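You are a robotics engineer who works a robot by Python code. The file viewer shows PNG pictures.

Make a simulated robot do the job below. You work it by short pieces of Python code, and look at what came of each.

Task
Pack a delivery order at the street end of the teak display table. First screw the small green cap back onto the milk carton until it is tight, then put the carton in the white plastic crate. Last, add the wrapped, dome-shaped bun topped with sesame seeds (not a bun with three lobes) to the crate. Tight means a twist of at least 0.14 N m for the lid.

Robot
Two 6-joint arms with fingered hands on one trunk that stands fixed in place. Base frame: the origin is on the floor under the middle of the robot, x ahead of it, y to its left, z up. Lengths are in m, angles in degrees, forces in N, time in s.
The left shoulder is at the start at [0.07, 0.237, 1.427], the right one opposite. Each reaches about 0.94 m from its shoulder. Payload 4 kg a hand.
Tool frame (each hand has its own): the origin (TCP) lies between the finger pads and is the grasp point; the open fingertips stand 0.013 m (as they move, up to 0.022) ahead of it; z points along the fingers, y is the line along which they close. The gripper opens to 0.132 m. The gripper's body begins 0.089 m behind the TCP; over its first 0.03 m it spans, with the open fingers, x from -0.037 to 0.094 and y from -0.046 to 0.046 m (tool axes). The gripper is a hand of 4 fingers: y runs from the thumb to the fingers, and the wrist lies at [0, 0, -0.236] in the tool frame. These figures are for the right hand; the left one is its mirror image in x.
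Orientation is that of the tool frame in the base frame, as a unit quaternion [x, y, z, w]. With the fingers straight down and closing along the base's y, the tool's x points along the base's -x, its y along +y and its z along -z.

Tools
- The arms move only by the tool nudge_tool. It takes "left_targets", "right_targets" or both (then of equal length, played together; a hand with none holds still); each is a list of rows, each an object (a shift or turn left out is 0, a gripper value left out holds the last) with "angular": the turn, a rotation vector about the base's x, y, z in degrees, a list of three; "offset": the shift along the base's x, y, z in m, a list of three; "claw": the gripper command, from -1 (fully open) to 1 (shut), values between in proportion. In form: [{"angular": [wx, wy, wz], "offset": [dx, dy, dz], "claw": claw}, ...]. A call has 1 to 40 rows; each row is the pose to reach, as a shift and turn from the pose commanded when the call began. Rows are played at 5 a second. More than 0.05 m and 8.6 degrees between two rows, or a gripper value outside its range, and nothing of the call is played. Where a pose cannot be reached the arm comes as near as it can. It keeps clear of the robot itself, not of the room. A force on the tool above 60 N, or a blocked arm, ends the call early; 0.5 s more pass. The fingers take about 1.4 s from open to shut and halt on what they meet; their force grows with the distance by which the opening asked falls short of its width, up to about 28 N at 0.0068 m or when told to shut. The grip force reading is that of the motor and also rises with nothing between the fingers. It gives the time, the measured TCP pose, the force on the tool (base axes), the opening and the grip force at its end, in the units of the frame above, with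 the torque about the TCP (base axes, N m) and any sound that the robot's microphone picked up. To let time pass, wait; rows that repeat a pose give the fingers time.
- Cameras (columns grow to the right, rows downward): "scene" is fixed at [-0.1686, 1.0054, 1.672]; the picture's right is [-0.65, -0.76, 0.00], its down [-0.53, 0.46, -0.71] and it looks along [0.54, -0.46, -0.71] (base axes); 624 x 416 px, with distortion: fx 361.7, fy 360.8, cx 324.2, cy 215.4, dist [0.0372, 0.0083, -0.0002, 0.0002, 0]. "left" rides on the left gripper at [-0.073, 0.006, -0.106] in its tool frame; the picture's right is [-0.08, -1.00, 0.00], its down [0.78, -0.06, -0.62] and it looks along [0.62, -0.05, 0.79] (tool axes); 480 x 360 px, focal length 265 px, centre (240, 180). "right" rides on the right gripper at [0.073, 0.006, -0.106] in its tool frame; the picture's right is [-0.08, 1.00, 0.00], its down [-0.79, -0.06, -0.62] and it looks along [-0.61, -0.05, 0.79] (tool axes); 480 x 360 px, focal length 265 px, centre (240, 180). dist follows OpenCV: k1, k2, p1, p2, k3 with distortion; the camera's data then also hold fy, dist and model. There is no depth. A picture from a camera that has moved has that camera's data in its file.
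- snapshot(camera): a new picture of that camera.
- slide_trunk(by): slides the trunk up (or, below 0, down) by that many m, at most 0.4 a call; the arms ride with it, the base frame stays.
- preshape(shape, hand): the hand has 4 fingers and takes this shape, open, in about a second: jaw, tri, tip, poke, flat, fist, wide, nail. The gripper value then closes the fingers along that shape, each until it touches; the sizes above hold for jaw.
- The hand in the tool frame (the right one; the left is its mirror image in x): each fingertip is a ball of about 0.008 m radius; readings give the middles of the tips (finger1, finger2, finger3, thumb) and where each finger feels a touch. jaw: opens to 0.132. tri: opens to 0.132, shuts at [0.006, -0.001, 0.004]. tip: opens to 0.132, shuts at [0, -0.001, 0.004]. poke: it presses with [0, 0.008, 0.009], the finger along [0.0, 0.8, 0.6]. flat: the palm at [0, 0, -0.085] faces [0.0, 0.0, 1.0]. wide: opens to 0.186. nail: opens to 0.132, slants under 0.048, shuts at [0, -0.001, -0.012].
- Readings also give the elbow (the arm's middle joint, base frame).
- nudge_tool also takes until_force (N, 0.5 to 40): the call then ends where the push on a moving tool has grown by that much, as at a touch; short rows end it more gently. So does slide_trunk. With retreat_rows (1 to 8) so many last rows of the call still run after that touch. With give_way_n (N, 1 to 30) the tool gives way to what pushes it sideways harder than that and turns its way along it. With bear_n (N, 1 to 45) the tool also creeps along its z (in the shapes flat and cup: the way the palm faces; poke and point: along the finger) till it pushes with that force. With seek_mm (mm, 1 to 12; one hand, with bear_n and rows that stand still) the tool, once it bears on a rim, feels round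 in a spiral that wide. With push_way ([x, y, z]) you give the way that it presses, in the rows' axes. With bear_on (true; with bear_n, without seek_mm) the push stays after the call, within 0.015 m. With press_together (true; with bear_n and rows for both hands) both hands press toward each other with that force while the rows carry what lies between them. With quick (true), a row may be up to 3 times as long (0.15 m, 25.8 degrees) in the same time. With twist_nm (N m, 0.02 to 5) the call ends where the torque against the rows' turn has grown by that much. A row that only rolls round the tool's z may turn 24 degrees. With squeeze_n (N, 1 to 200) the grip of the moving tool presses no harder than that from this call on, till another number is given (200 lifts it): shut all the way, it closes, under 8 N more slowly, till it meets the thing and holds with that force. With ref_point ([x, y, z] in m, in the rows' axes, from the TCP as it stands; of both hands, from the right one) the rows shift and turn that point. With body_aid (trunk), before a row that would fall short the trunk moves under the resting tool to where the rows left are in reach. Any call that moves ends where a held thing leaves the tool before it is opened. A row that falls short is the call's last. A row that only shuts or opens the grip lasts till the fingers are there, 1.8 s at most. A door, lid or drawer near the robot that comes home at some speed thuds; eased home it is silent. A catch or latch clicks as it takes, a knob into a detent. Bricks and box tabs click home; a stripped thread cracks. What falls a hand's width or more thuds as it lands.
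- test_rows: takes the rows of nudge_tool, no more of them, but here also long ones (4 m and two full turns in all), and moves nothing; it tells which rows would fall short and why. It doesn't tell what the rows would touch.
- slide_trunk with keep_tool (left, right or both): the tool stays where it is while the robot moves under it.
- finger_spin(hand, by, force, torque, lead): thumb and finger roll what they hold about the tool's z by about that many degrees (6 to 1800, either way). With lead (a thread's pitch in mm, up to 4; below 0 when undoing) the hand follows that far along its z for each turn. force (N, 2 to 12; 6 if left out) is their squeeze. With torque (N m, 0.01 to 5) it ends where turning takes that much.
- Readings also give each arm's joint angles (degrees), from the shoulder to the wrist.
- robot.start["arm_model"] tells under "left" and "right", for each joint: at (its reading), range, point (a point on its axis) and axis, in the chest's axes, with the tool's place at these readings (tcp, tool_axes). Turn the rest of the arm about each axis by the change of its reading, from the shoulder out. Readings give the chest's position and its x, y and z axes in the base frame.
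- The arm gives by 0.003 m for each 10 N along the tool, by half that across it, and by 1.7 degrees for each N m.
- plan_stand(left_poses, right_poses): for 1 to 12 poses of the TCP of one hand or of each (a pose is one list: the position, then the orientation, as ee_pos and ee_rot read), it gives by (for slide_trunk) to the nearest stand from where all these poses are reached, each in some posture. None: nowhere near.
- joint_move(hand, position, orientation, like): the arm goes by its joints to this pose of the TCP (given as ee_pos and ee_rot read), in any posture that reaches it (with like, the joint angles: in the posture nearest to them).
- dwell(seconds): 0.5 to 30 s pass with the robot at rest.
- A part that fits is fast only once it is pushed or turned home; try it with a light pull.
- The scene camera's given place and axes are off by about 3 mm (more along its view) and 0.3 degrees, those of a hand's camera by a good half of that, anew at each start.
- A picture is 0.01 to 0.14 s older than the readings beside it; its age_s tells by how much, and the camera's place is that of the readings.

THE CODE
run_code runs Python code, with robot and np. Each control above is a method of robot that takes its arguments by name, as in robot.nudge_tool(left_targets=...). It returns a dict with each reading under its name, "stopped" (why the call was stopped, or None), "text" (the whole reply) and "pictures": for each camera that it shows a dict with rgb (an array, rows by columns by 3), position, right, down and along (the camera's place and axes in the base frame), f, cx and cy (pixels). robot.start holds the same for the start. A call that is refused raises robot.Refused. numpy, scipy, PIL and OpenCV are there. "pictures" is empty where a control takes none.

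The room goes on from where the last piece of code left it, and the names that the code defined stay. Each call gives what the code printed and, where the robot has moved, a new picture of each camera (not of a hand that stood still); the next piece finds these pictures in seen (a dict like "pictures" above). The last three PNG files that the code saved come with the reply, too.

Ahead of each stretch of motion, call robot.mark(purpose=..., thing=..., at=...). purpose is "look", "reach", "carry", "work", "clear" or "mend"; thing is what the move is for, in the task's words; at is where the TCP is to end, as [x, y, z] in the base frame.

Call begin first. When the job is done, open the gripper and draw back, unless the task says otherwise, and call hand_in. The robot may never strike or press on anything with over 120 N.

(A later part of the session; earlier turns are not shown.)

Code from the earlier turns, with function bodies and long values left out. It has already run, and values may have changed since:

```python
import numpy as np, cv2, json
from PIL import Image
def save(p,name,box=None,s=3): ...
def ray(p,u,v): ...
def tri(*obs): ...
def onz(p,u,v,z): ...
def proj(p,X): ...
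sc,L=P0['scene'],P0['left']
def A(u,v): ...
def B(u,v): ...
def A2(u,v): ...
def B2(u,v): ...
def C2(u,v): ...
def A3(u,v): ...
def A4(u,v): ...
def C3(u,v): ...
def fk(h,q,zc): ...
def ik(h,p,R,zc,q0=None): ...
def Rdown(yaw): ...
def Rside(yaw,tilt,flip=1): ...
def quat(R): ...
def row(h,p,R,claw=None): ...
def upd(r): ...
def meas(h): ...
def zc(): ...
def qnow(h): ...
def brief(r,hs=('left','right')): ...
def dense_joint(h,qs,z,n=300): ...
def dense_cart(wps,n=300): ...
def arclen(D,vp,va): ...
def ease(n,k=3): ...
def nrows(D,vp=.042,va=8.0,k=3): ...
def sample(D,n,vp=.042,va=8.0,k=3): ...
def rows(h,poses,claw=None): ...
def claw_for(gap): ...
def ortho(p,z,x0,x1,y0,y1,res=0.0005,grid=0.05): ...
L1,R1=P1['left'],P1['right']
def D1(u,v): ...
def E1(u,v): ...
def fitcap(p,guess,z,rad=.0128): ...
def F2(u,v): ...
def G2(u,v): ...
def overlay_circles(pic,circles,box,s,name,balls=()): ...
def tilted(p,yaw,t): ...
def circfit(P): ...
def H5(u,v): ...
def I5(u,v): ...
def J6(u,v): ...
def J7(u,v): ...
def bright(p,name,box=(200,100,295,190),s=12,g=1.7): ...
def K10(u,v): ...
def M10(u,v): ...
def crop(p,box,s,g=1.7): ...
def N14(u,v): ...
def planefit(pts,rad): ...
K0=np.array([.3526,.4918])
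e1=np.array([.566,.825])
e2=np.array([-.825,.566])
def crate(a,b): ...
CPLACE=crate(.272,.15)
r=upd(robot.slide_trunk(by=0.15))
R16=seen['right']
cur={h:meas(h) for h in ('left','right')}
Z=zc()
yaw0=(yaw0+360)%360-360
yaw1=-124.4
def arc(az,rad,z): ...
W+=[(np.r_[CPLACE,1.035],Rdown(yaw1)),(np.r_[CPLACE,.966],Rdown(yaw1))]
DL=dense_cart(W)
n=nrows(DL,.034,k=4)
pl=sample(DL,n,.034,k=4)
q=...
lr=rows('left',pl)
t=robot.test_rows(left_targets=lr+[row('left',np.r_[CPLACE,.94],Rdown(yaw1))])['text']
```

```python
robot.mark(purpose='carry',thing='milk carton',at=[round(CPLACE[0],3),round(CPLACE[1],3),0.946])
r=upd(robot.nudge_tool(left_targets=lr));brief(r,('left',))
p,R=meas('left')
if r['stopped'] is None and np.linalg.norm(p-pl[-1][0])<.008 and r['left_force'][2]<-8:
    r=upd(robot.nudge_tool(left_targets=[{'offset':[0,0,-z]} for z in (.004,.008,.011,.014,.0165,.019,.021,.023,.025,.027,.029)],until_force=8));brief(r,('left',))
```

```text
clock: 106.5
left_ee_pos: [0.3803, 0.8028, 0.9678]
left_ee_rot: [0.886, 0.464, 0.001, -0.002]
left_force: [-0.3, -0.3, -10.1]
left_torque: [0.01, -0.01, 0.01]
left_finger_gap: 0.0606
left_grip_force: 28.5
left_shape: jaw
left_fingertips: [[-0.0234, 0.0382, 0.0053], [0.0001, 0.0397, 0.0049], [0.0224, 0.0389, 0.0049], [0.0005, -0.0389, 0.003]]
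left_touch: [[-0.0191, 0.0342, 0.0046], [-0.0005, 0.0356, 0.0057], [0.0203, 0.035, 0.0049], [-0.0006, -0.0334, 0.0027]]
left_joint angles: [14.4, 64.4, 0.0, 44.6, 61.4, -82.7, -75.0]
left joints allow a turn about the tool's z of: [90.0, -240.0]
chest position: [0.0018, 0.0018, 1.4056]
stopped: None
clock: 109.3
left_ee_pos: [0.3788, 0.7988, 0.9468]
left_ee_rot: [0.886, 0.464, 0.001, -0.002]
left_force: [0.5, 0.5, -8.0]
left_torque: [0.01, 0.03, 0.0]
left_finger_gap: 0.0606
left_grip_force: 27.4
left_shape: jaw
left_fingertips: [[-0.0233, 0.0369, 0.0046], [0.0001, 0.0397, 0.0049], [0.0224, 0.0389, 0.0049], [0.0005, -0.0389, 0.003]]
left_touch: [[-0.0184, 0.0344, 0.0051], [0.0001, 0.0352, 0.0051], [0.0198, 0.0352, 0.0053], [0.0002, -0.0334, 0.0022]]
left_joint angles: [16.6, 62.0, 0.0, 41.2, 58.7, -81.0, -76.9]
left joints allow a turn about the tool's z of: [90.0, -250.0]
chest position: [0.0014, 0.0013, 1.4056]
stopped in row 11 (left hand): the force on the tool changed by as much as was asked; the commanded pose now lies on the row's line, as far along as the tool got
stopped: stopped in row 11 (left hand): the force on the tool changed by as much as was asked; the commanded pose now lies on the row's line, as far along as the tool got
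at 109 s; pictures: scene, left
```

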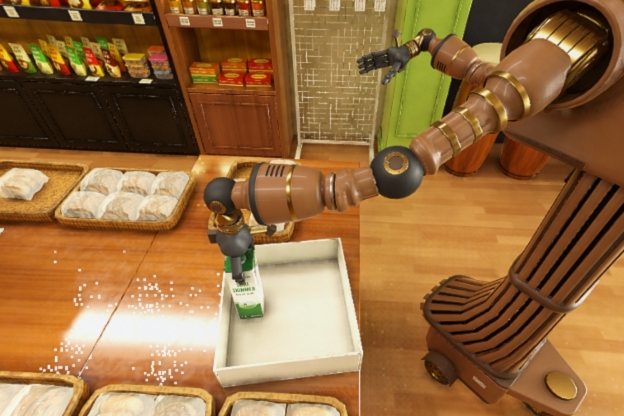

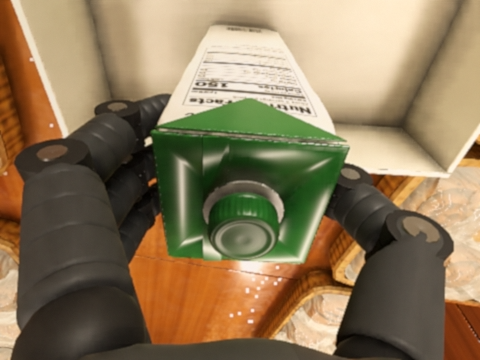

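```python
cur={h:meas(h) for h in ('left','right')};Z=zc()
p,R=cur['left']
BUN=np.array([.635,.568])
RB=Rdown(-135)
W=[(p+[0,0,-.002],R),(p+[0,0,.06],R),(np.array([.41,.782,1.04]),R),(np.array([.53,.68,1.035]),Rdown(-130)),(np.r_[BUN,1.01],RB)]
DL=dense_cart(W);n=nrows(DL,.038);pl=[(p+[0,0,-.002],R)]*4+sample(DL,n,.038)
cl=[1.0,claw_for(.066),claw_for(.085),claw_for(.105),claw_for(.125)]+[-1]*(len(pl)-5)
lr=rows('left',pl,cl);lr[0].pop('claw')
q=qnow('left')
for p_,R_ in pl:
    q,e=ik('left',p_,R_,Z,q);print(p_,q.round(0),round(e,4))
t=robot.test_rows(left_targets=lr)['text'];print(n,t)
if 'every row is in reach' in t:
    robot.mark(purpose='clear',thing='milk carton',at=[0.379,0.799,1.01])
    r=upd(robot.nudge_tool(left_targets=lr[:4]));brief(r,('left',))
```

```text
[0.3788 0.7988 0.9448] [ 17.  62.   0.  41.  58. -81. -77.] 0.0
[0.3788 0.7988 0.9448] [ 17.  62.   0.  41.  58. -81. -77.] 0.0
[0.3788 0.7988 0.9448] [ 17.  62.   0.  41.  58. -81. -77.] 0.0
[0.3788 0.7988 0.9448] [ 17.  62.   0.  41.  58. -81. -77.] 0.0
[0.3788 0.7988 0.9535] [ 16.  63.   0.  43.  60. -81. -76.] 0.0
[0.3788 0.7988 0.9748] [ 13.  65.   0.  46.  63. -83. -74.] 0.0
[0.3789 0.7987 1.0085] [ 10.  69.   0.  51.  67. -85. -71.] 0.0
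[0.3999 0.7879 1.0363] [ 14.  69.   0.  53.  64. -89. -69.] 0.0
[0.4306 0.7678 1.0398] [ 22.  64.   0.  53.  57. -93. -68.] 0.0
[0.4598 0.7443 1.0389] [ 27.  60.   0.  54.  51. -96. -68.] 0.0
[0.4879 0.7195 1.0377] [ 31.  56.   0.  55.  46. -98. -67.] 0.0
[0.5153 0.694  1.036 ] [ 34.  52.   0.  54.  41. -99. -67.] 0.0
[0.5423 0.6681 1.0338] [  38.   47.    0.   54.   36. -100.  -67.] 0.0
[0.5686 0.6418 1.0294] [  41.   43.    0.   52.   31. -101.  -67.] 0.0
[0.5939 0.6149 1.0232] [  44.   39.    0.   50.   27. -100.  -67.] 0.0
[0.616  0.5902 1.0165] [ 47.  35.   0.  47.  23. -99. -67.] 0.0
[0.6295 0.5745 1.0119] [ 49.  33.   0.  45.  21. -98. -68.] 0.0
[0.635 0.568 1.01 ] [ 50.  32.   0.  43.  20. -97. -68.] 0.0
14 every row is in reach
left fingertips at the last pose, as now bent (base frame): [[0.646, 0.527, 1.003], [0.664, 0.542, 1.003], [0.68, 0.559, 1.003], [0.608, 0.597, 1.005]]
clock: 112.3
left_ee_pos: [0.3787, 0.7999, 0.943]
left_ee_rot: [0.886, 0.464, 0.002, -0.002]
left_force: [0.3, 0.0, 0.2]
left_mean force: [0.1, 0.05, 0.09]
left_torque: [0.01, 0.01, 0.0]
left_finger_gap: 0.1033
left_grip_force: 0.0
left_shape: jaw
left_fingertips: [[-0.024, 0.0607, 0.006], [-0.0002, 0.0599, 0.0056], [0.0227, 0.0596, 0.0069], [-0.0001, -0.0624, 0.0031]]
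left_joint angles: [17.8, 61.2, 0.0, 39.6, 57.5, -80.7, -77.8]
left joints allow a turn about the tool's z of: [90.0, -250.0]
chest position: [-0.0006, 0.0004, 1.405]
stopped: None
at 112 s; pictures: scene, left
```

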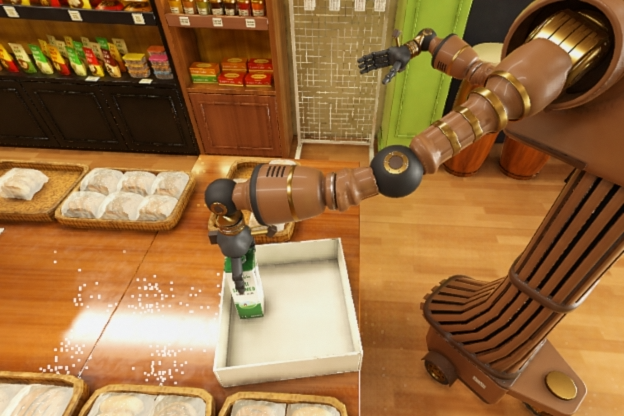

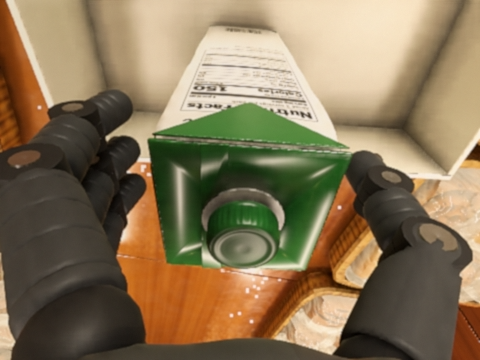

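```python
cur['left']=(p+[0,0,-.002],R)
lr=rows('left',pl[4:],cl[4:])
robot.mark(purpose='reach',thing='wrapped dome-shaped sesame bun',at=[0.635,0.568,0.79])
r=upd(robot.nudge_tool(left_targets=lr));brief(r,('left',))
L17=robot.snapshot(camera='left')['pictures']['left'];pose17=meas('left')
save(L17,'a.png',(120,0,360,170),6)
```

```text
clock: 115.4
left_ee_pos: [0.6369, 0.5697, 1.0074]
left_ee_rot: [0.923, 0.385, 0.001, 0.0]
left_force: [0.1, -0.4, -0.4]
left_torque: [-0.02, -0.02, 0.03]
left_finger_gap: 0.1317
left_grip_force: 0.1
left_shape: jaw
left_fingertips: [[-0.0232, 0.0742, 0.0053], [-0.0008, 0.0739, 0.006], [0.0229, 0.0733, 0.004], [0.0002, -0.0764, 0.0034]]
left_joint angles: [50.6, 31.6, 0.0, 41.7, 19.5, -96.1, -67.9]
left joints allow a turn about the tool's z of: [100.0, -240.0]
chest position: [-0.0007, 0.0003, 1.405]
stopped: None
at 115 s; pictures: scene, left, a.png
```

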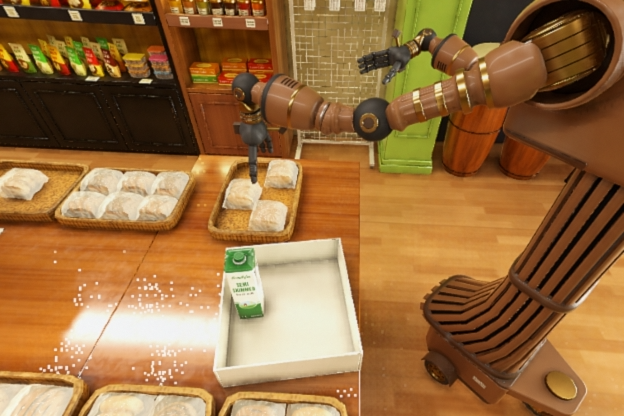

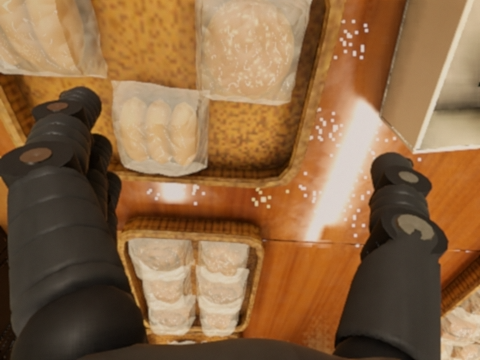

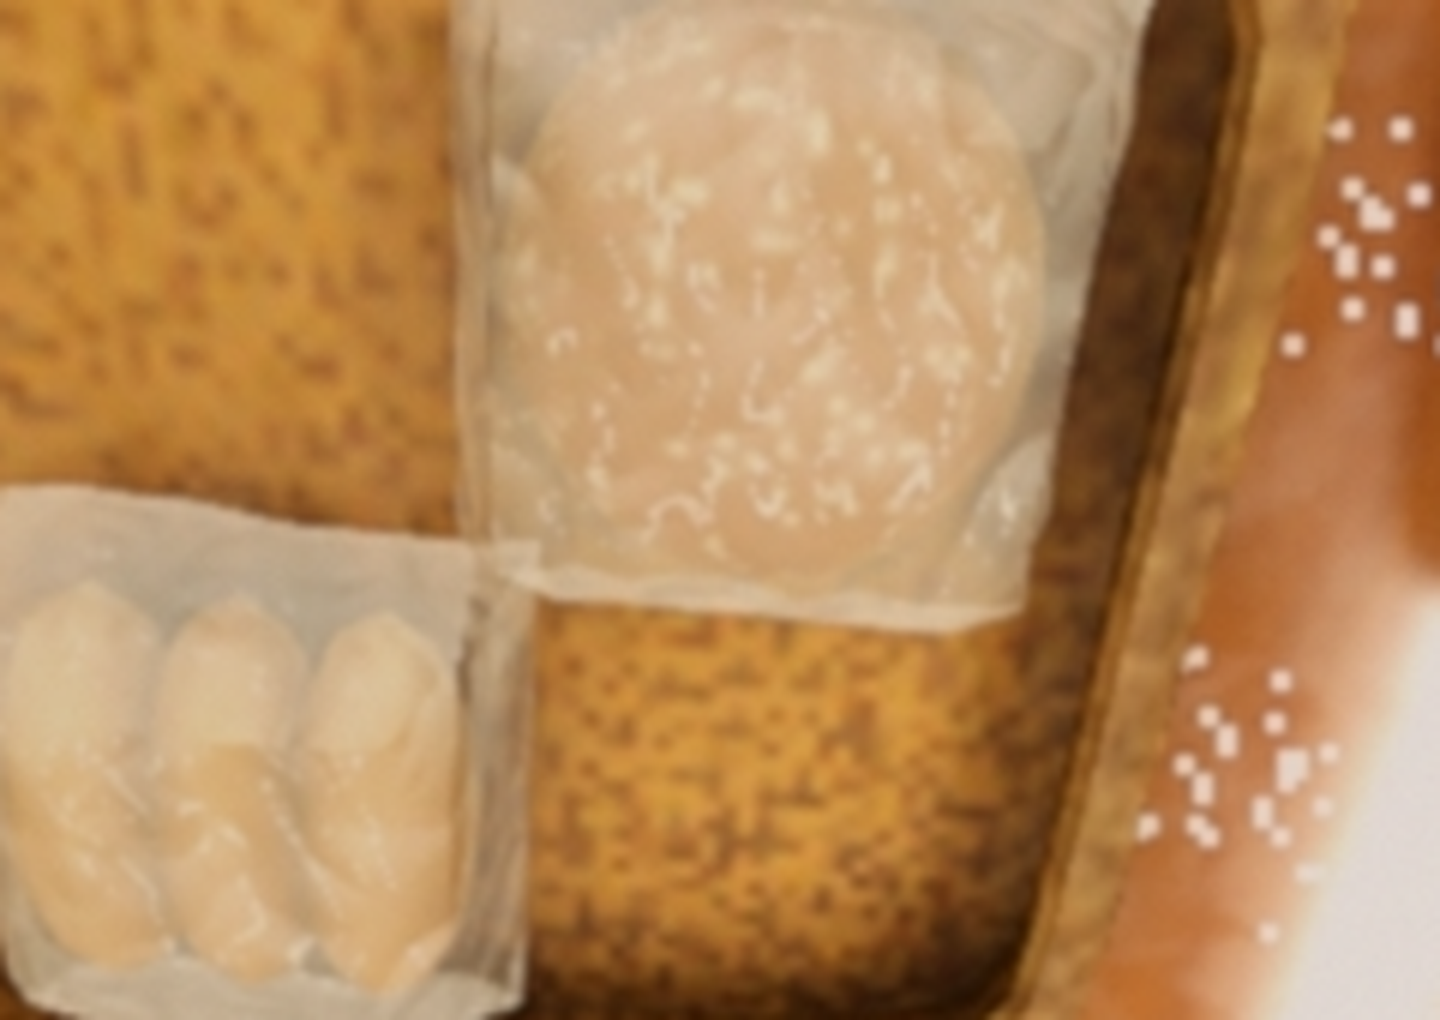

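```python
def O17(u,v): return (L17,120+u/6-.5,v/6-.5)
u1=np.array([.7071,.7071]);u2=np.array([-.7071,.7071])
def uv(X): return np.round([(X[:2]-BUN)@u1,(X[:2]-BUN)@u2,X[2]],4)
for z in (.765,.78):
    print(z,'wrap',[uv(onz(*O17(*q),z)) for q in [(452,0),(455,280),(470,565),(750,612),(1025,612),(1075,330),(1150,0)]])
dome=[(490,290),(540,130),(650,20),(790,-5),(930,45),(1020,170),(1045,290),(1000,460),(900,560),(790,590),(650,560),(530,440)]
for z in (.77,.78,.79):
    c,rad,e=circfit([onz(*O17(*q),z) for q in dome]);print('dome',z,c,uv(np.r_[c,z]),rad,e)
print('rim inner',[uv(onz(*O17(*q),.79)) for q in [(1255,30),(1195,330),(1135,600)]],'outer',[uv(onz(*O17(*q),.79)) for q in [(1352,30),(1275,330),(1205,600)]])
print('floor edge',[uv(onz(*O17(*q),.76)) for q in [(1225,30),(1170,330),(1110,600)]])
print('other bun corner',uv(onz(*O17(540,540),.765)))
# height from silhouettes
for name,pic,pts in (('R16',R16,[(860/5,298/5),(910/5,310/5),(800/5,332/5),(740/5,400/5),(970/5,335/5)]),('R1',R1,[(140,14),(120,19),(160,20)]),('scene',sc,[(205+690/11,150+550/11),(205+790/11,150+560/11)])):
    for q in pts:
        o,d=ray(pic,*q);s=((np.array([.628,.572])-o[:2])@d[:2])/(d[:2]@d[:2]);print(name,uv(o+s*d))
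save(R1,'a.png',(70,0,200,110),9)
save(R16,'b.png',(125,40,225,130),11)
Image.fromarray(ortho(L17,.78,.52,.80,.42,.72,res=.0003,grid=.025)).save('c.png')
```

```text
0.765 wrap [array([-0.0421, -0.0531,  0.765 ]), array([ 0.0043, -0.0535,  0.765 ]), array([ 0.0619, -0.0514,  0.765 ]), array([0.0674, 0.0115, 0.765 ]), array([0.0622, 0.0734, 0.765 ]), array([0.0031, 0.0717, 0.765 ]), array([-0.0527,  0.073 ,  0.765 ])]
0.78 wrap [array([-0.0433, -0.0511,  0.78  ]), array([ 0.0011, -0.0514,  0.78  ]), array([ 0.0562, -0.0494,  0.78  ]), array([0.0615, 0.0108, 0.78  ]), array([0.0565, 0.07  , 0.78  ]), array([-0.0001,  0.0683,  0.78  ]), array([-0.0534,  0.0696,  0.78  ])]
dome 0.77 [0.6325 0.5791] [0.0061 0.0096 0.77  ] 0.0548 0.00061
dome 0.78 [0.6313 0.5772] [0.0039 0.0091 0.78  ] 0.0532 0.0006
dome 0.79 [0.63   0.5753] [0.0017 0.0087 0.79  ] 0.0516 0.00058
rim inner [array([-0.0513,  0.0862,  0.79  ]), array([-0.0041,  0.0886,  0.79  ]), array([0.0482, 0.0901, 0.79  ])] outer [array([-0.0526,  0.1026,  0.79  ]), array([-0.0053,  0.1036,  0.79  ]), array([0.047 , 0.1046, 0.79  ])]
floor edge [array([-0.0491,  0.0892,  0.76  ]), array([0.0025, 0.0923, 0.76  ]), array([0.0597, 0.0933, 0.76  ])]
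other bun corner [ 0.055 -0.036  0.765]
R16 [0.0051 0.0016 0.8512]
R16 [ 0.0209 -0.0133  0.8396]
R16 [-0.0206  0.0219  0.8429]
R16 [-0.0541  0.0427  0.8203]
R16 [ 0.0383 -0.0323  0.8207]
R1 [ 0.0174 -0.009   0.8344]
R1 [-0.0097  0.0135  0.8341]
R1 [ 0.0384 -0.0312  0.8191]
scene [-0.0083  0.006   0.8614]
scene [-0.0367 -0.001   0.8528]
at 115 s; pictures: a.png, b.png, c.png
```

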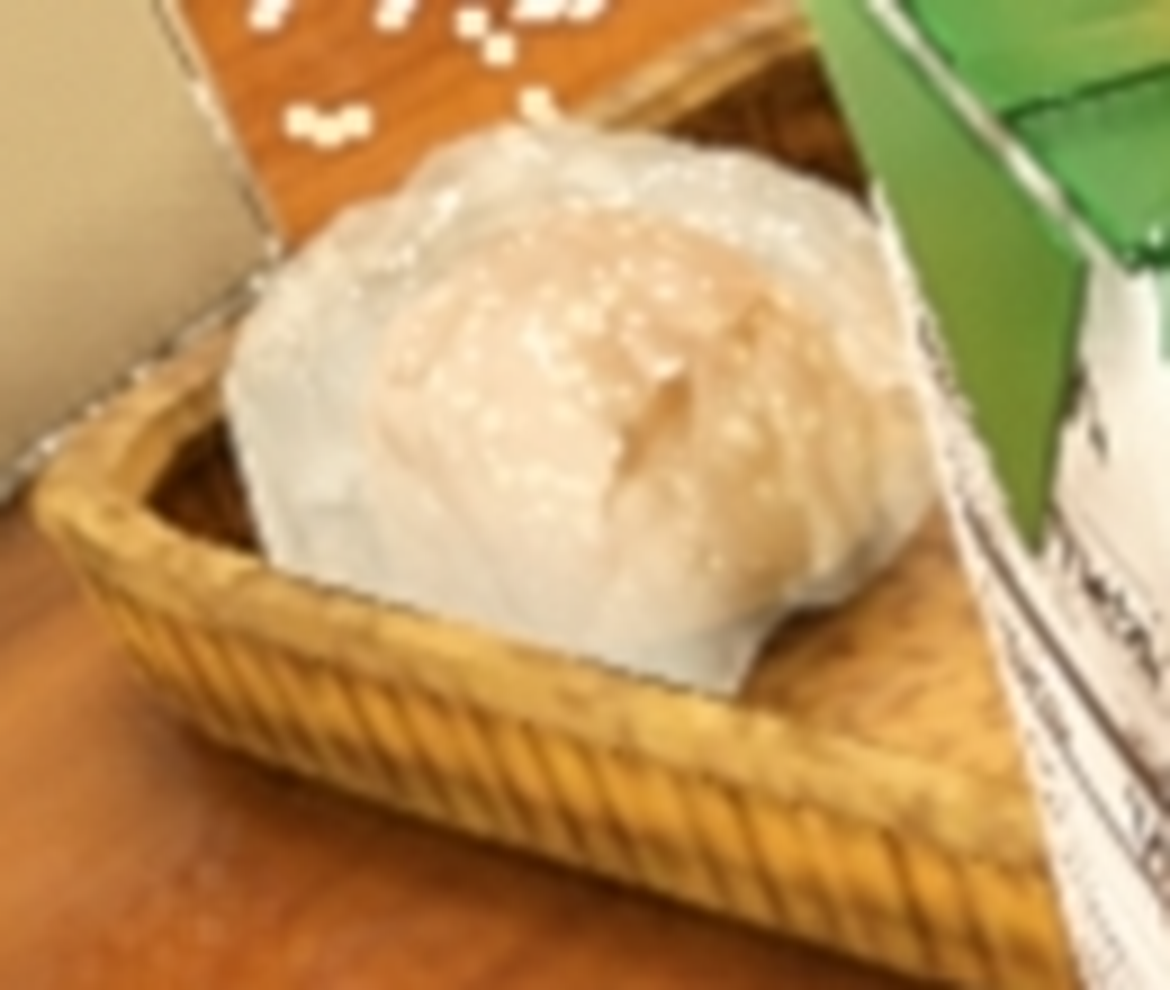

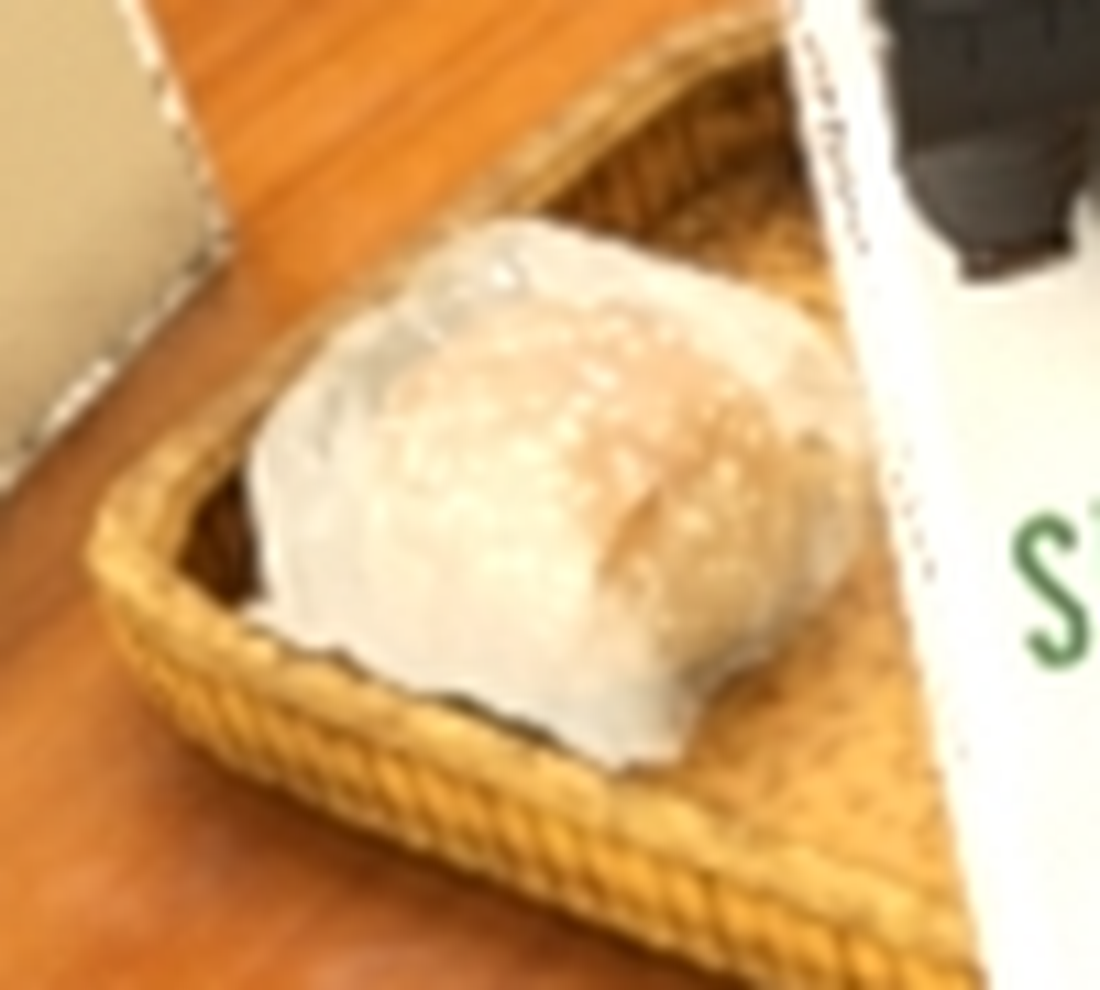

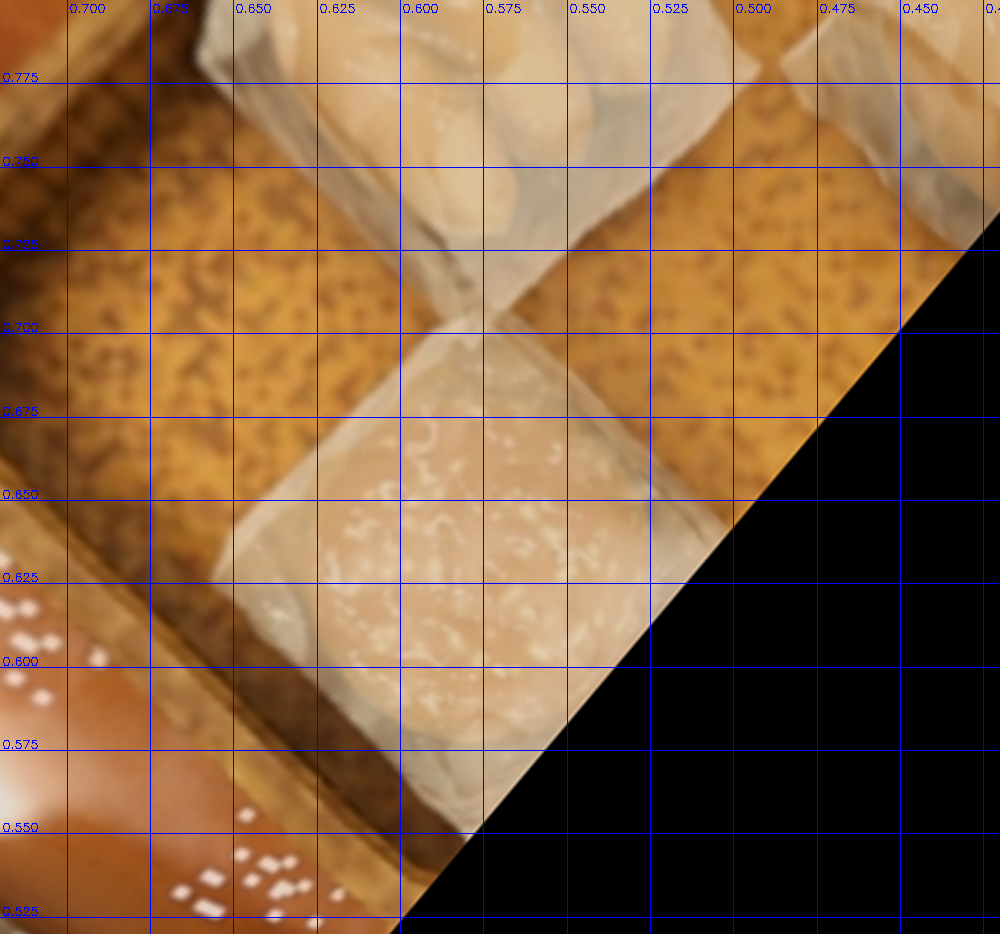

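```python
robot.mark(purpose='reach',thing='wrapped dome-shaped sesame bun',at=[0.637,0.57,0.79])
r=upd(robot.slide_trunk(by=-0.15));brief(r)
L18=robot.snapshot(camera='left')['pictures']['left'];pose18=meas('left')
save(L18,'a.png',None,3)
R18=robot.snapshot(camera='right')['pictures']['right'];save(R18,'b.png',(90,0,230,90),9)
```

```text
clock: 117.8
left_ee_pos: [0.6363, 0.5695, 0.8567]
left_ee_rot: [0.923, 0.385, 0.002, -0.001]
left_force: [0.0, 0.2, 0.1]
left_torque: [-0.04, 0.0, 0.02]
left_finger_gap: 0.1317
left_grip_force: 0.0
left_shape: jaw
left_fingertips: [[-0.0232, 0.0742, 0.0053], [-0.0008, 0.0739, 0.006], [0.0229, 0.0733, 0.004], [0.0002, -0.0764, 0.0034]]
left_joint angles: [50.2, 31.7, 0.0, 42.2, 19.7, -96.3, -67.8]
right_ee_pos: [0.694, 0.0222, 0.9571]
right_ee_rot: [0.63, 0.507, 0.456, -0.373]
right_force: [0.5, 0.0, 0.0]
right_torque: [-0.01, -0.02, -0.01]
right_finger_gap: 0.1321
right_grip_force: 0.1
right_shape: jaw
right_fingertips: [[0.0231, 0.0736, 0.0064], [-0.0004, 0.0737, 0.0044], [-0.0235, 0.0741, 0.0053], [0.0003, -0.0754, 0.0046]]
right_joint angles: [36.4, -4.1, 0.0, 66.1, 65.9, -81.3, 16.8]
chest position: [-0.0003, -0.0002, 1.2552]
stopped: None
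at 118 s; pictures: scene, right, left, a.png, b.png
```

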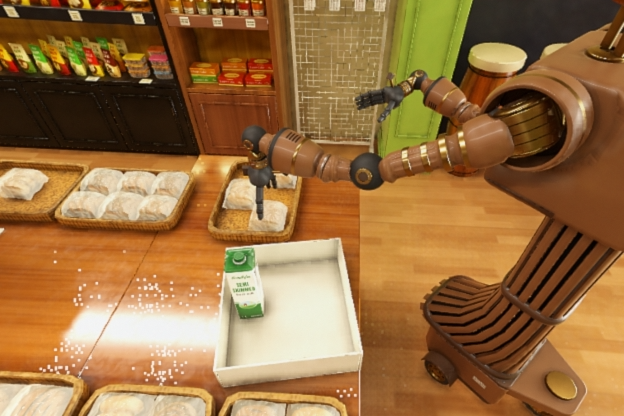

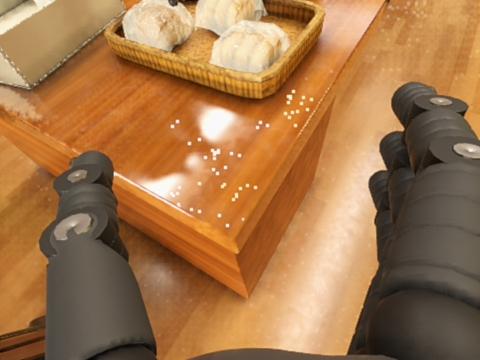

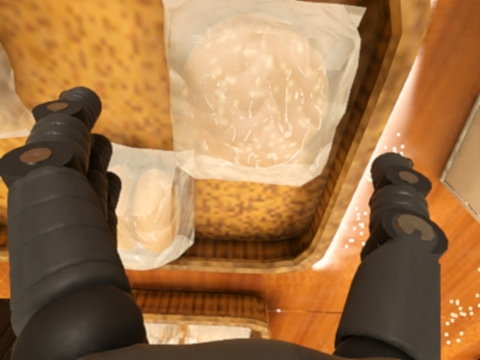

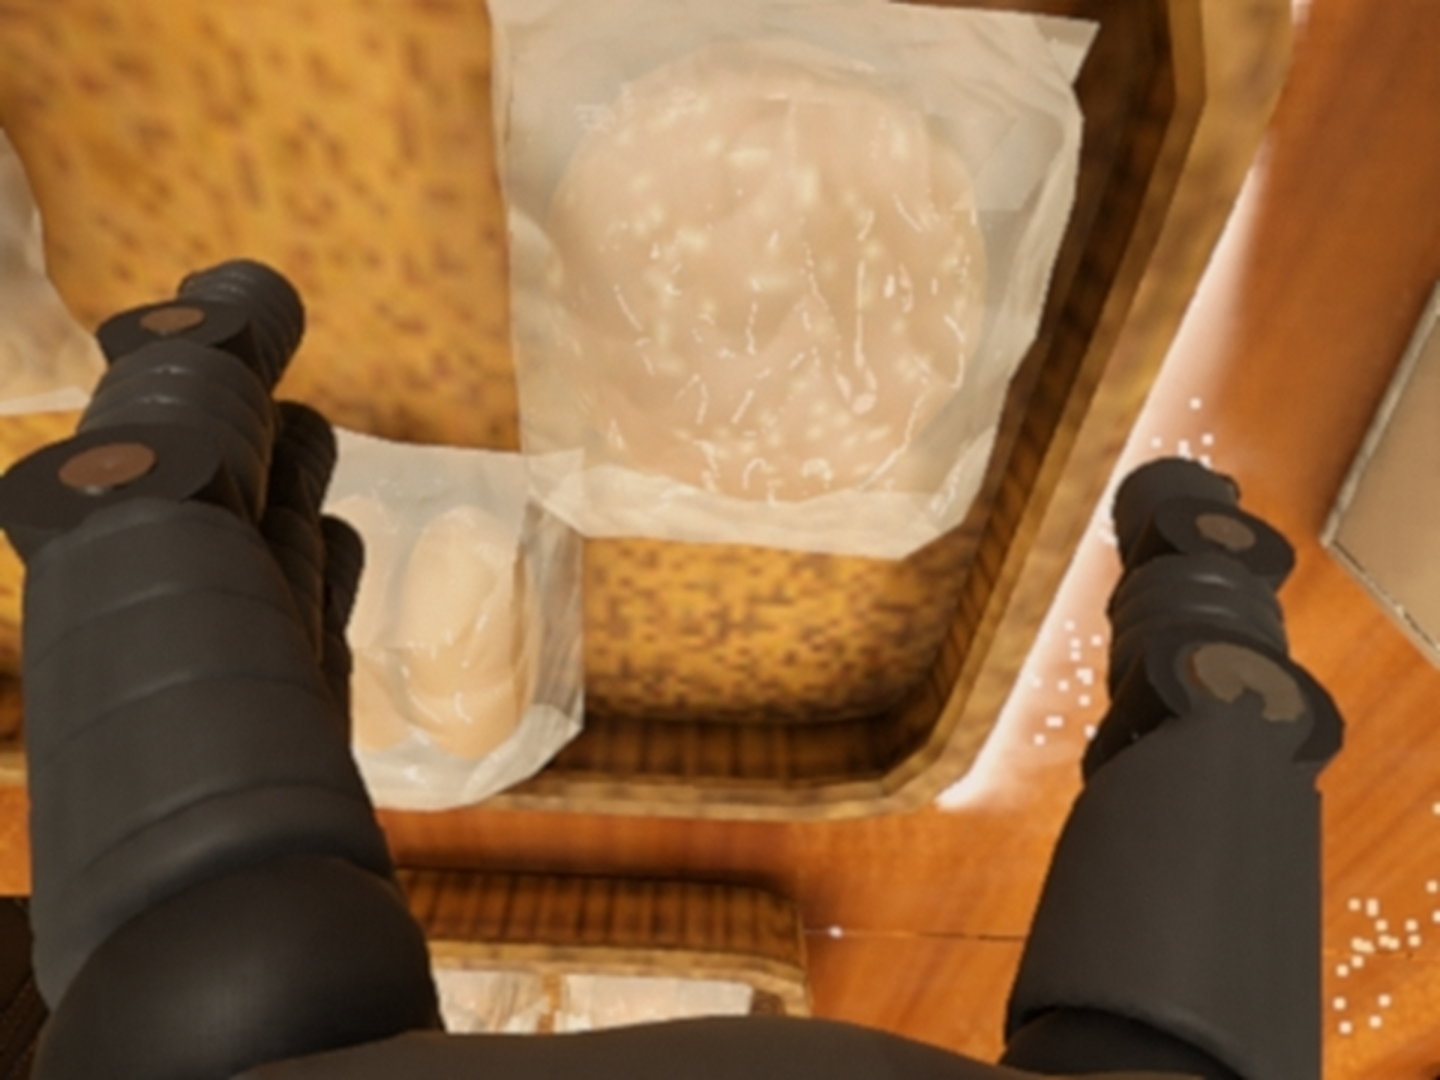

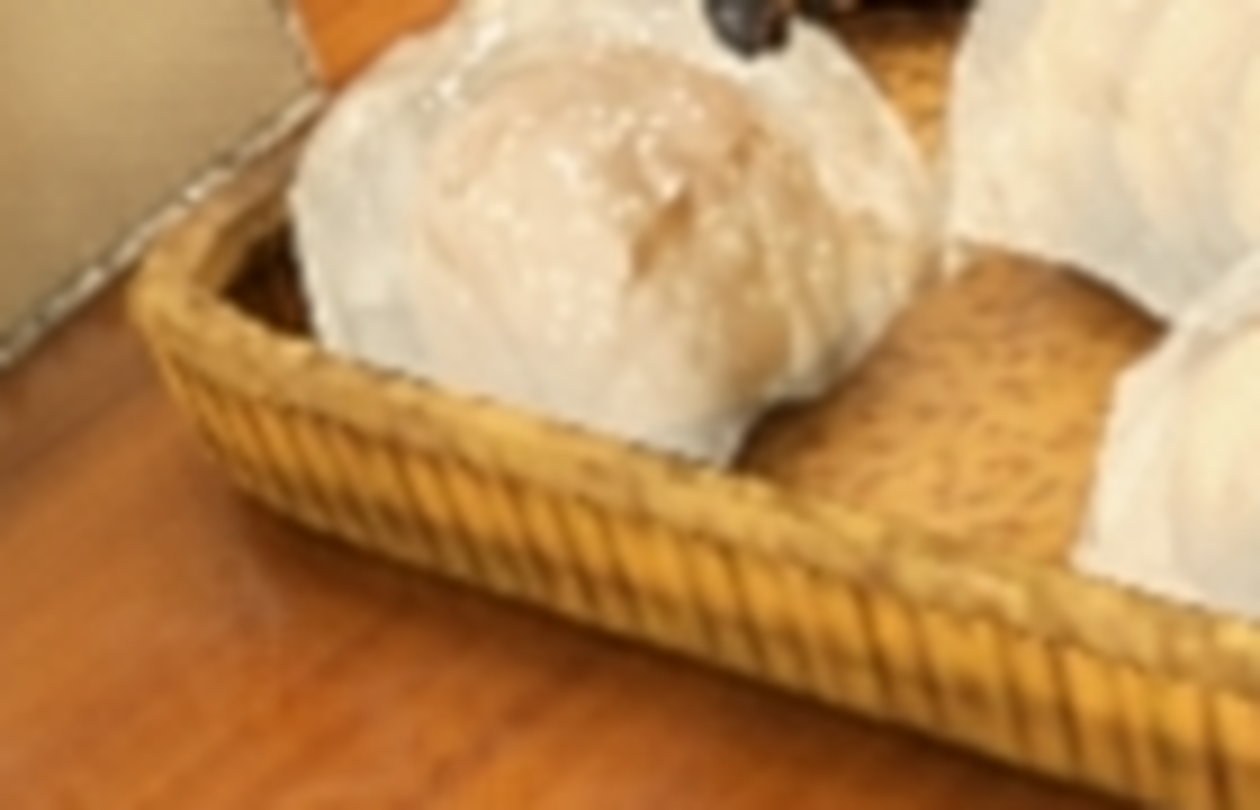

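```python
def Q18(u,v): return (L18,u/3-.5,v/3-.5)
p,R=meas('left');print('tcp',uv(p))
for z in (.765,.78,.795):
    print(z,'left side',[uv(onz(*Q18(*q),z))[:2] for q in [(492,20),(510,230),(517,400)]],'right',[uv(onz(*Q18(*q),z))[:2] for q in [(1082,120),(1040,300),(1010,375),(965,520)]],'ends',[uv(onz(*Q18(*q),z))[:2] for q in [(1098,22),(900,0),(900,560),(585,535)]])
    print('   L17 right',[uv(onz(*O17(*q),z))[:2] for q in [(1135,100),(1095,250),(1065,400)]],'left',[uv(onz(*O17(*q),z))[:2] for q in [(455,150),(455,350)]])
dome=[(552,215),(600,110),(680,55),(780,38),(880,75),(950,150),(987,270),(965,380),(900,460),(790,500),(680,480),(595,420),(555,320)]
for z in (.77,.78,.79):
    c,rad,e=circfit([onz(*Q18(*q),z) for q in dome]);print('dome',z,uv(np.r_[c,z]),rad,e)
for z in (.78,.79,.80):
    print(z,'rim inner',[uv(onz(*Q18(*q),z))[:2] for q in [(1205,105),(1125,330),(1050,520)]],'L17',[uv(onz(*O17(*q),z))[:2] for q in [(1255,40),(1200,330),(1140,600)]])
    print('   outer',[uv(onz(*Q18(*q),z))[:2] for q in [(1278,105),(1185,330),(1095,520)]],'L17',[uv(onz(*O17(*q),z))[:2] for q in [(1350,40),(1275,330),(1205,600)]])
print('wall foot',[uv(onz(*Q18(*q),.758))[:2] for q in [(1110,130),(1045,330),(985,520)]])
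```

```text
tcp [0.002  0.0001 0.8567]
0.765 left side [array([-0.0497, -0.0506]), array([-0.0068, -0.0503]), array([ 0.0396, -0.0522])] right [array([-0.0415,  0.0796]), array([-0.0003,  0.0838]), array([0.0209, 0.0826]), array([0.0703, 0.0837])] ends [array([-0.0598,  0.0762]), array([-0.0602,  0.0339]), array([0.0879, 0.067 ]), array([ 0.086 , -0.0344])]
   L17 right [array([-0.0372,  0.0741]), array([-0.0116,  0.0724]), array([0.0166, 0.0726])] left [array([-0.0183, -0.053 ]), array([ 0.0174, -0.0538])]
0.78 left side [array([-0.0513, -0.0471]), array([-0.0116, -0.0468]), array([ 0.0313, -0.0486])] right [array([-0.0437,  0.0732]), array([-0.0056,  0.0772]), array([0.014, 0.076]), array([0.0597, 0.077 ])] ends [array([-0.0606,  0.0702]), array([-0.061 ,  0.0311]), array([0.0759, 0.0617]), array([ 0.0741, -0.0321])]
   L17 right [array([-0.0386,  0.0706]), array([-0.0142,  0.069 ]), array([0.0128, 0.0692])] left [array([-0.0206, -0.051 ]), array([ 0.0137, -0.0517])]
0.795 left side [array([-0.0529, -0.0436]), array([-0.0164, -0.0434]), array([ 0.023 , -0.0449])] right [array([-0.0459,  0.0669]), array([-0.0109,  0.0705]), array([0.0071, 0.0695]), array([0.049 , 0.0704])] ends [array([-0.0614,  0.0641]), array([-0.0617,  0.0282]), array([0.064 , 0.0563]), array([ 0.0623, -0.0298])]
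   L17 right [array([-0.04  ,  0.0672]), array([-0.0167,  0.0656]), array([0.0091, 0.0658])] left [array([-0.0228, -0.049 ]), array([ 0.0099, -0.0496])]
dome 0.77 [0.0065 0.0139 0.77  ] 0.05693 0.00189
dome 0.78 [0.0025 0.0129 0.78  ] 0.05399 0.00179
dome 0.79 [-0.0015  0.012   0.79  ] 0.05105 0.00169
0.78 rim inner [array([-0.0485,  0.0974]), array([0.    , 0.1002]), array([0.0577, 0.1014])] L17 [array([-0.0492,  0.0894]), array([-0.0021,  0.0925]), array([0.0518, 0.0941])]
   outer [array([-0.0497,  0.1124]), array([-0.0011,  0.1148]), array([0.0566, 0.1143])] L17 [array([-0.0506,  0.1061]), array([-0.0033,  0.107 ]), array([0.0506, 0.108 ])]
0.79 rim inner [array([-0.0497,  0.0919]), array([-0.0038,  0.0946]), array([0.0507, 0.0957])] L17 [array([-0.0499,  0.0866]), array([-0.0041,  0.0895]), array([0.0481, 0.0911])]
   outer [array([-0.0509,  0.106 ]), array([-0.0049,  0.1083]), array([0.0497, 0.1079])] L17 [array([-0.0512,  0.1027]), array([-0.0053,  0.1036]), array([0.047 , 0.1046])]
0.8 rim inner [array([-0.0509,  0.0864]), array([-0.0077,  0.0889]), array([0.0437, 0.0899])] L17 [array([-0.0505,  0.0837]), array([-0.0062,  0.0866]), array([0.0445, 0.0881])]
   outer [array([-0.052 ,  0.0997]), array([-0.0087,  0.1018]), array([0.0428, 0.1014])] L17 [array([-0.0518,  0.0993]), array([-0.0073,  0.1002]), array([0.0434, 0.1012])]
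wall foot [array([-0.039 ,  0.0898]), array([0.0103, 0.091 ]), array([0.0748, 0.0932])]
at 118 s; pictures: none, as the robot has not moved
```

```python
d=np.r_[.001*u1-.0018*u2,0]
robot.mark(purpose='reach',thing='wrapped dome-shaped sesame bun',at=(p+d+[0,0,-.065]).round(4).tolist())
lr=[{'offset':(d*min(1,(i+1)/2)+[0,0,-z]).tolist(),'angular':[0,0,min(1,(i+1)/2)*1.0]} for i,z in enumerate(np.arange(1,14)*.005)]
r=upd(robot.nudge_tool(left_targets=lr,until_force=4));brief(r,('left',));print(uv(meas('left')[0]))
L19=robot.snapshot(camera='left')['pictures']['left'];save(L19,'a.png',None,3)
```

```text
clock: 121.0
left_ee_pos: [0.6383, 0.5697, 0.7905]
left_ee_rot: [0.92, 0.392, 0.0, 0.0]
left_force: [-0.6, 0.3, -0.3]
left_torque: [-0.01, -0.01, -0.01]
left_finger_gap: 0.1317
left_grip_force: 0.0
left_shape: jaw
left_fingertips: [[-0.0232, 0.0742, 0.0053], [-0.0008, 0.0739, 0.006], [0.0229, 0.0733, 0.004], [0.0002, -0.0764, 0.0034]]
left_joint angles: [53.6, 29.3, 0.0, 26.1, 17.0, -83.6, -70.1]
left joints allow a turn about the tool's z of: [100.0, -240.0]
chest position: [0.0001, 0.0, 1.2552]
stopped: None
[ 0.0035 -0.0011  0.7905]
at 121 s; pictures: scene, left, a.png
```

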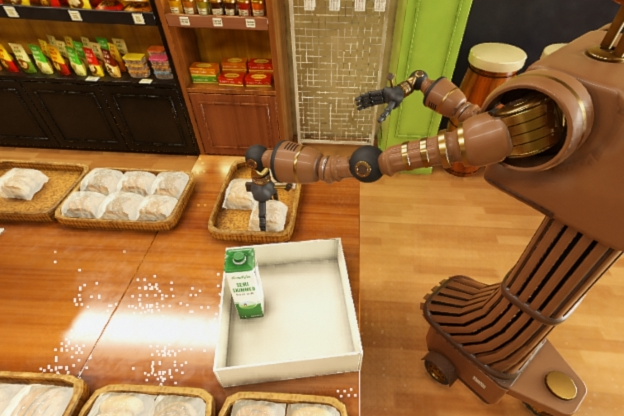

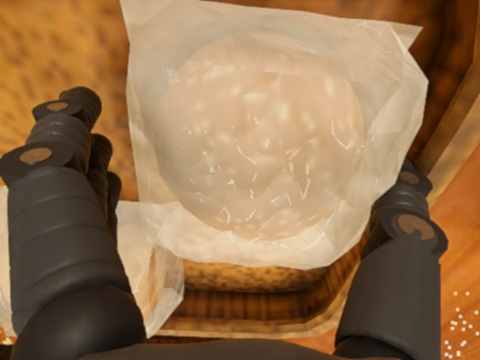

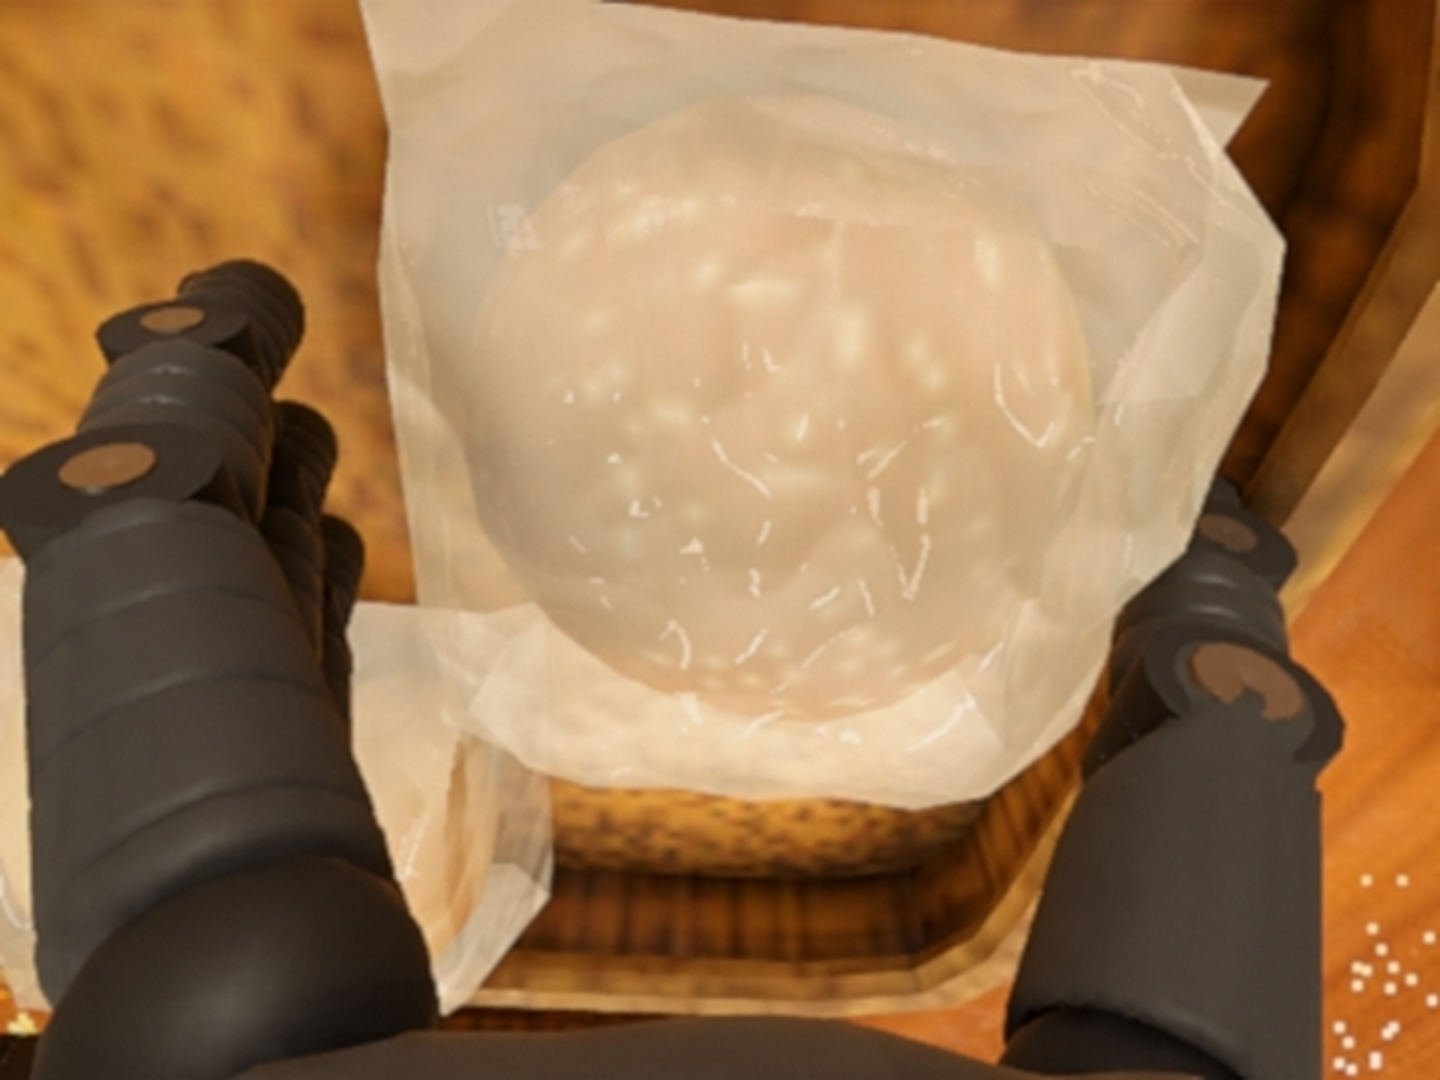

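```python
d=np.r_[.005*u2,0]
lr=[{'offset':(.3*d).tolist(),'claw':claw_for(.124)},{'offset':(.8*d).tolist(),'claw':claw_for(.118)},{'offset':d.tolist(),'claw':1.0}]+[{'offset':d.tolist(),'claw':1.0}]*3
r=upd(robot.nudge_tool(left_targets=lr,squeeze_n=8));brief(r,('left',));print(uv(meas('left')[0]))
L20=robot.snapshot(camera='left')['pictures']['left'];save(L20,'a.png',None,3)
```

```text
clock: 123.0
left_ee_pos: [0.635, 0.573, 0.7906]
left_ee_rot: [0.92, 0.392, 0.001, 0.001]
left_force: [-1.2, -0.8, -0.2]
left_mean force: [-0.12, -0.08, -0.15]
left_torque: [0.02, -0.03, 0.0]
left_finger_gap: 0.122
left_grip_force: 8.0
left_shape: jaw
left_fingertips: [[-0.022, 0.0661, 0.0061], [0.0, 0.0673, 0.0052], [0.0233, 0.0675, 0.0065], [0.0, -0.0662, 0.0061]]
left_touch: [[-0.0232, 0.0593, 0.0051], [0.0003, 0.0601, 0.0043], [0.0224, 0.0605, 0.006], [0.0004, -0.0583, 0.0038]]
left_joint angles: [52.7, 29.8, 0.0, 27.4, 17.6, -84.1, -70.2]
left joints allow a turn about the tool's z of: [100.0, -240.0]
chest position: [-0.0002, -0.0004, 1.2561]
stopped: None
[0.0035 0.0035 0.7906]
at 123 s; pictures: scene, left, a.png
```

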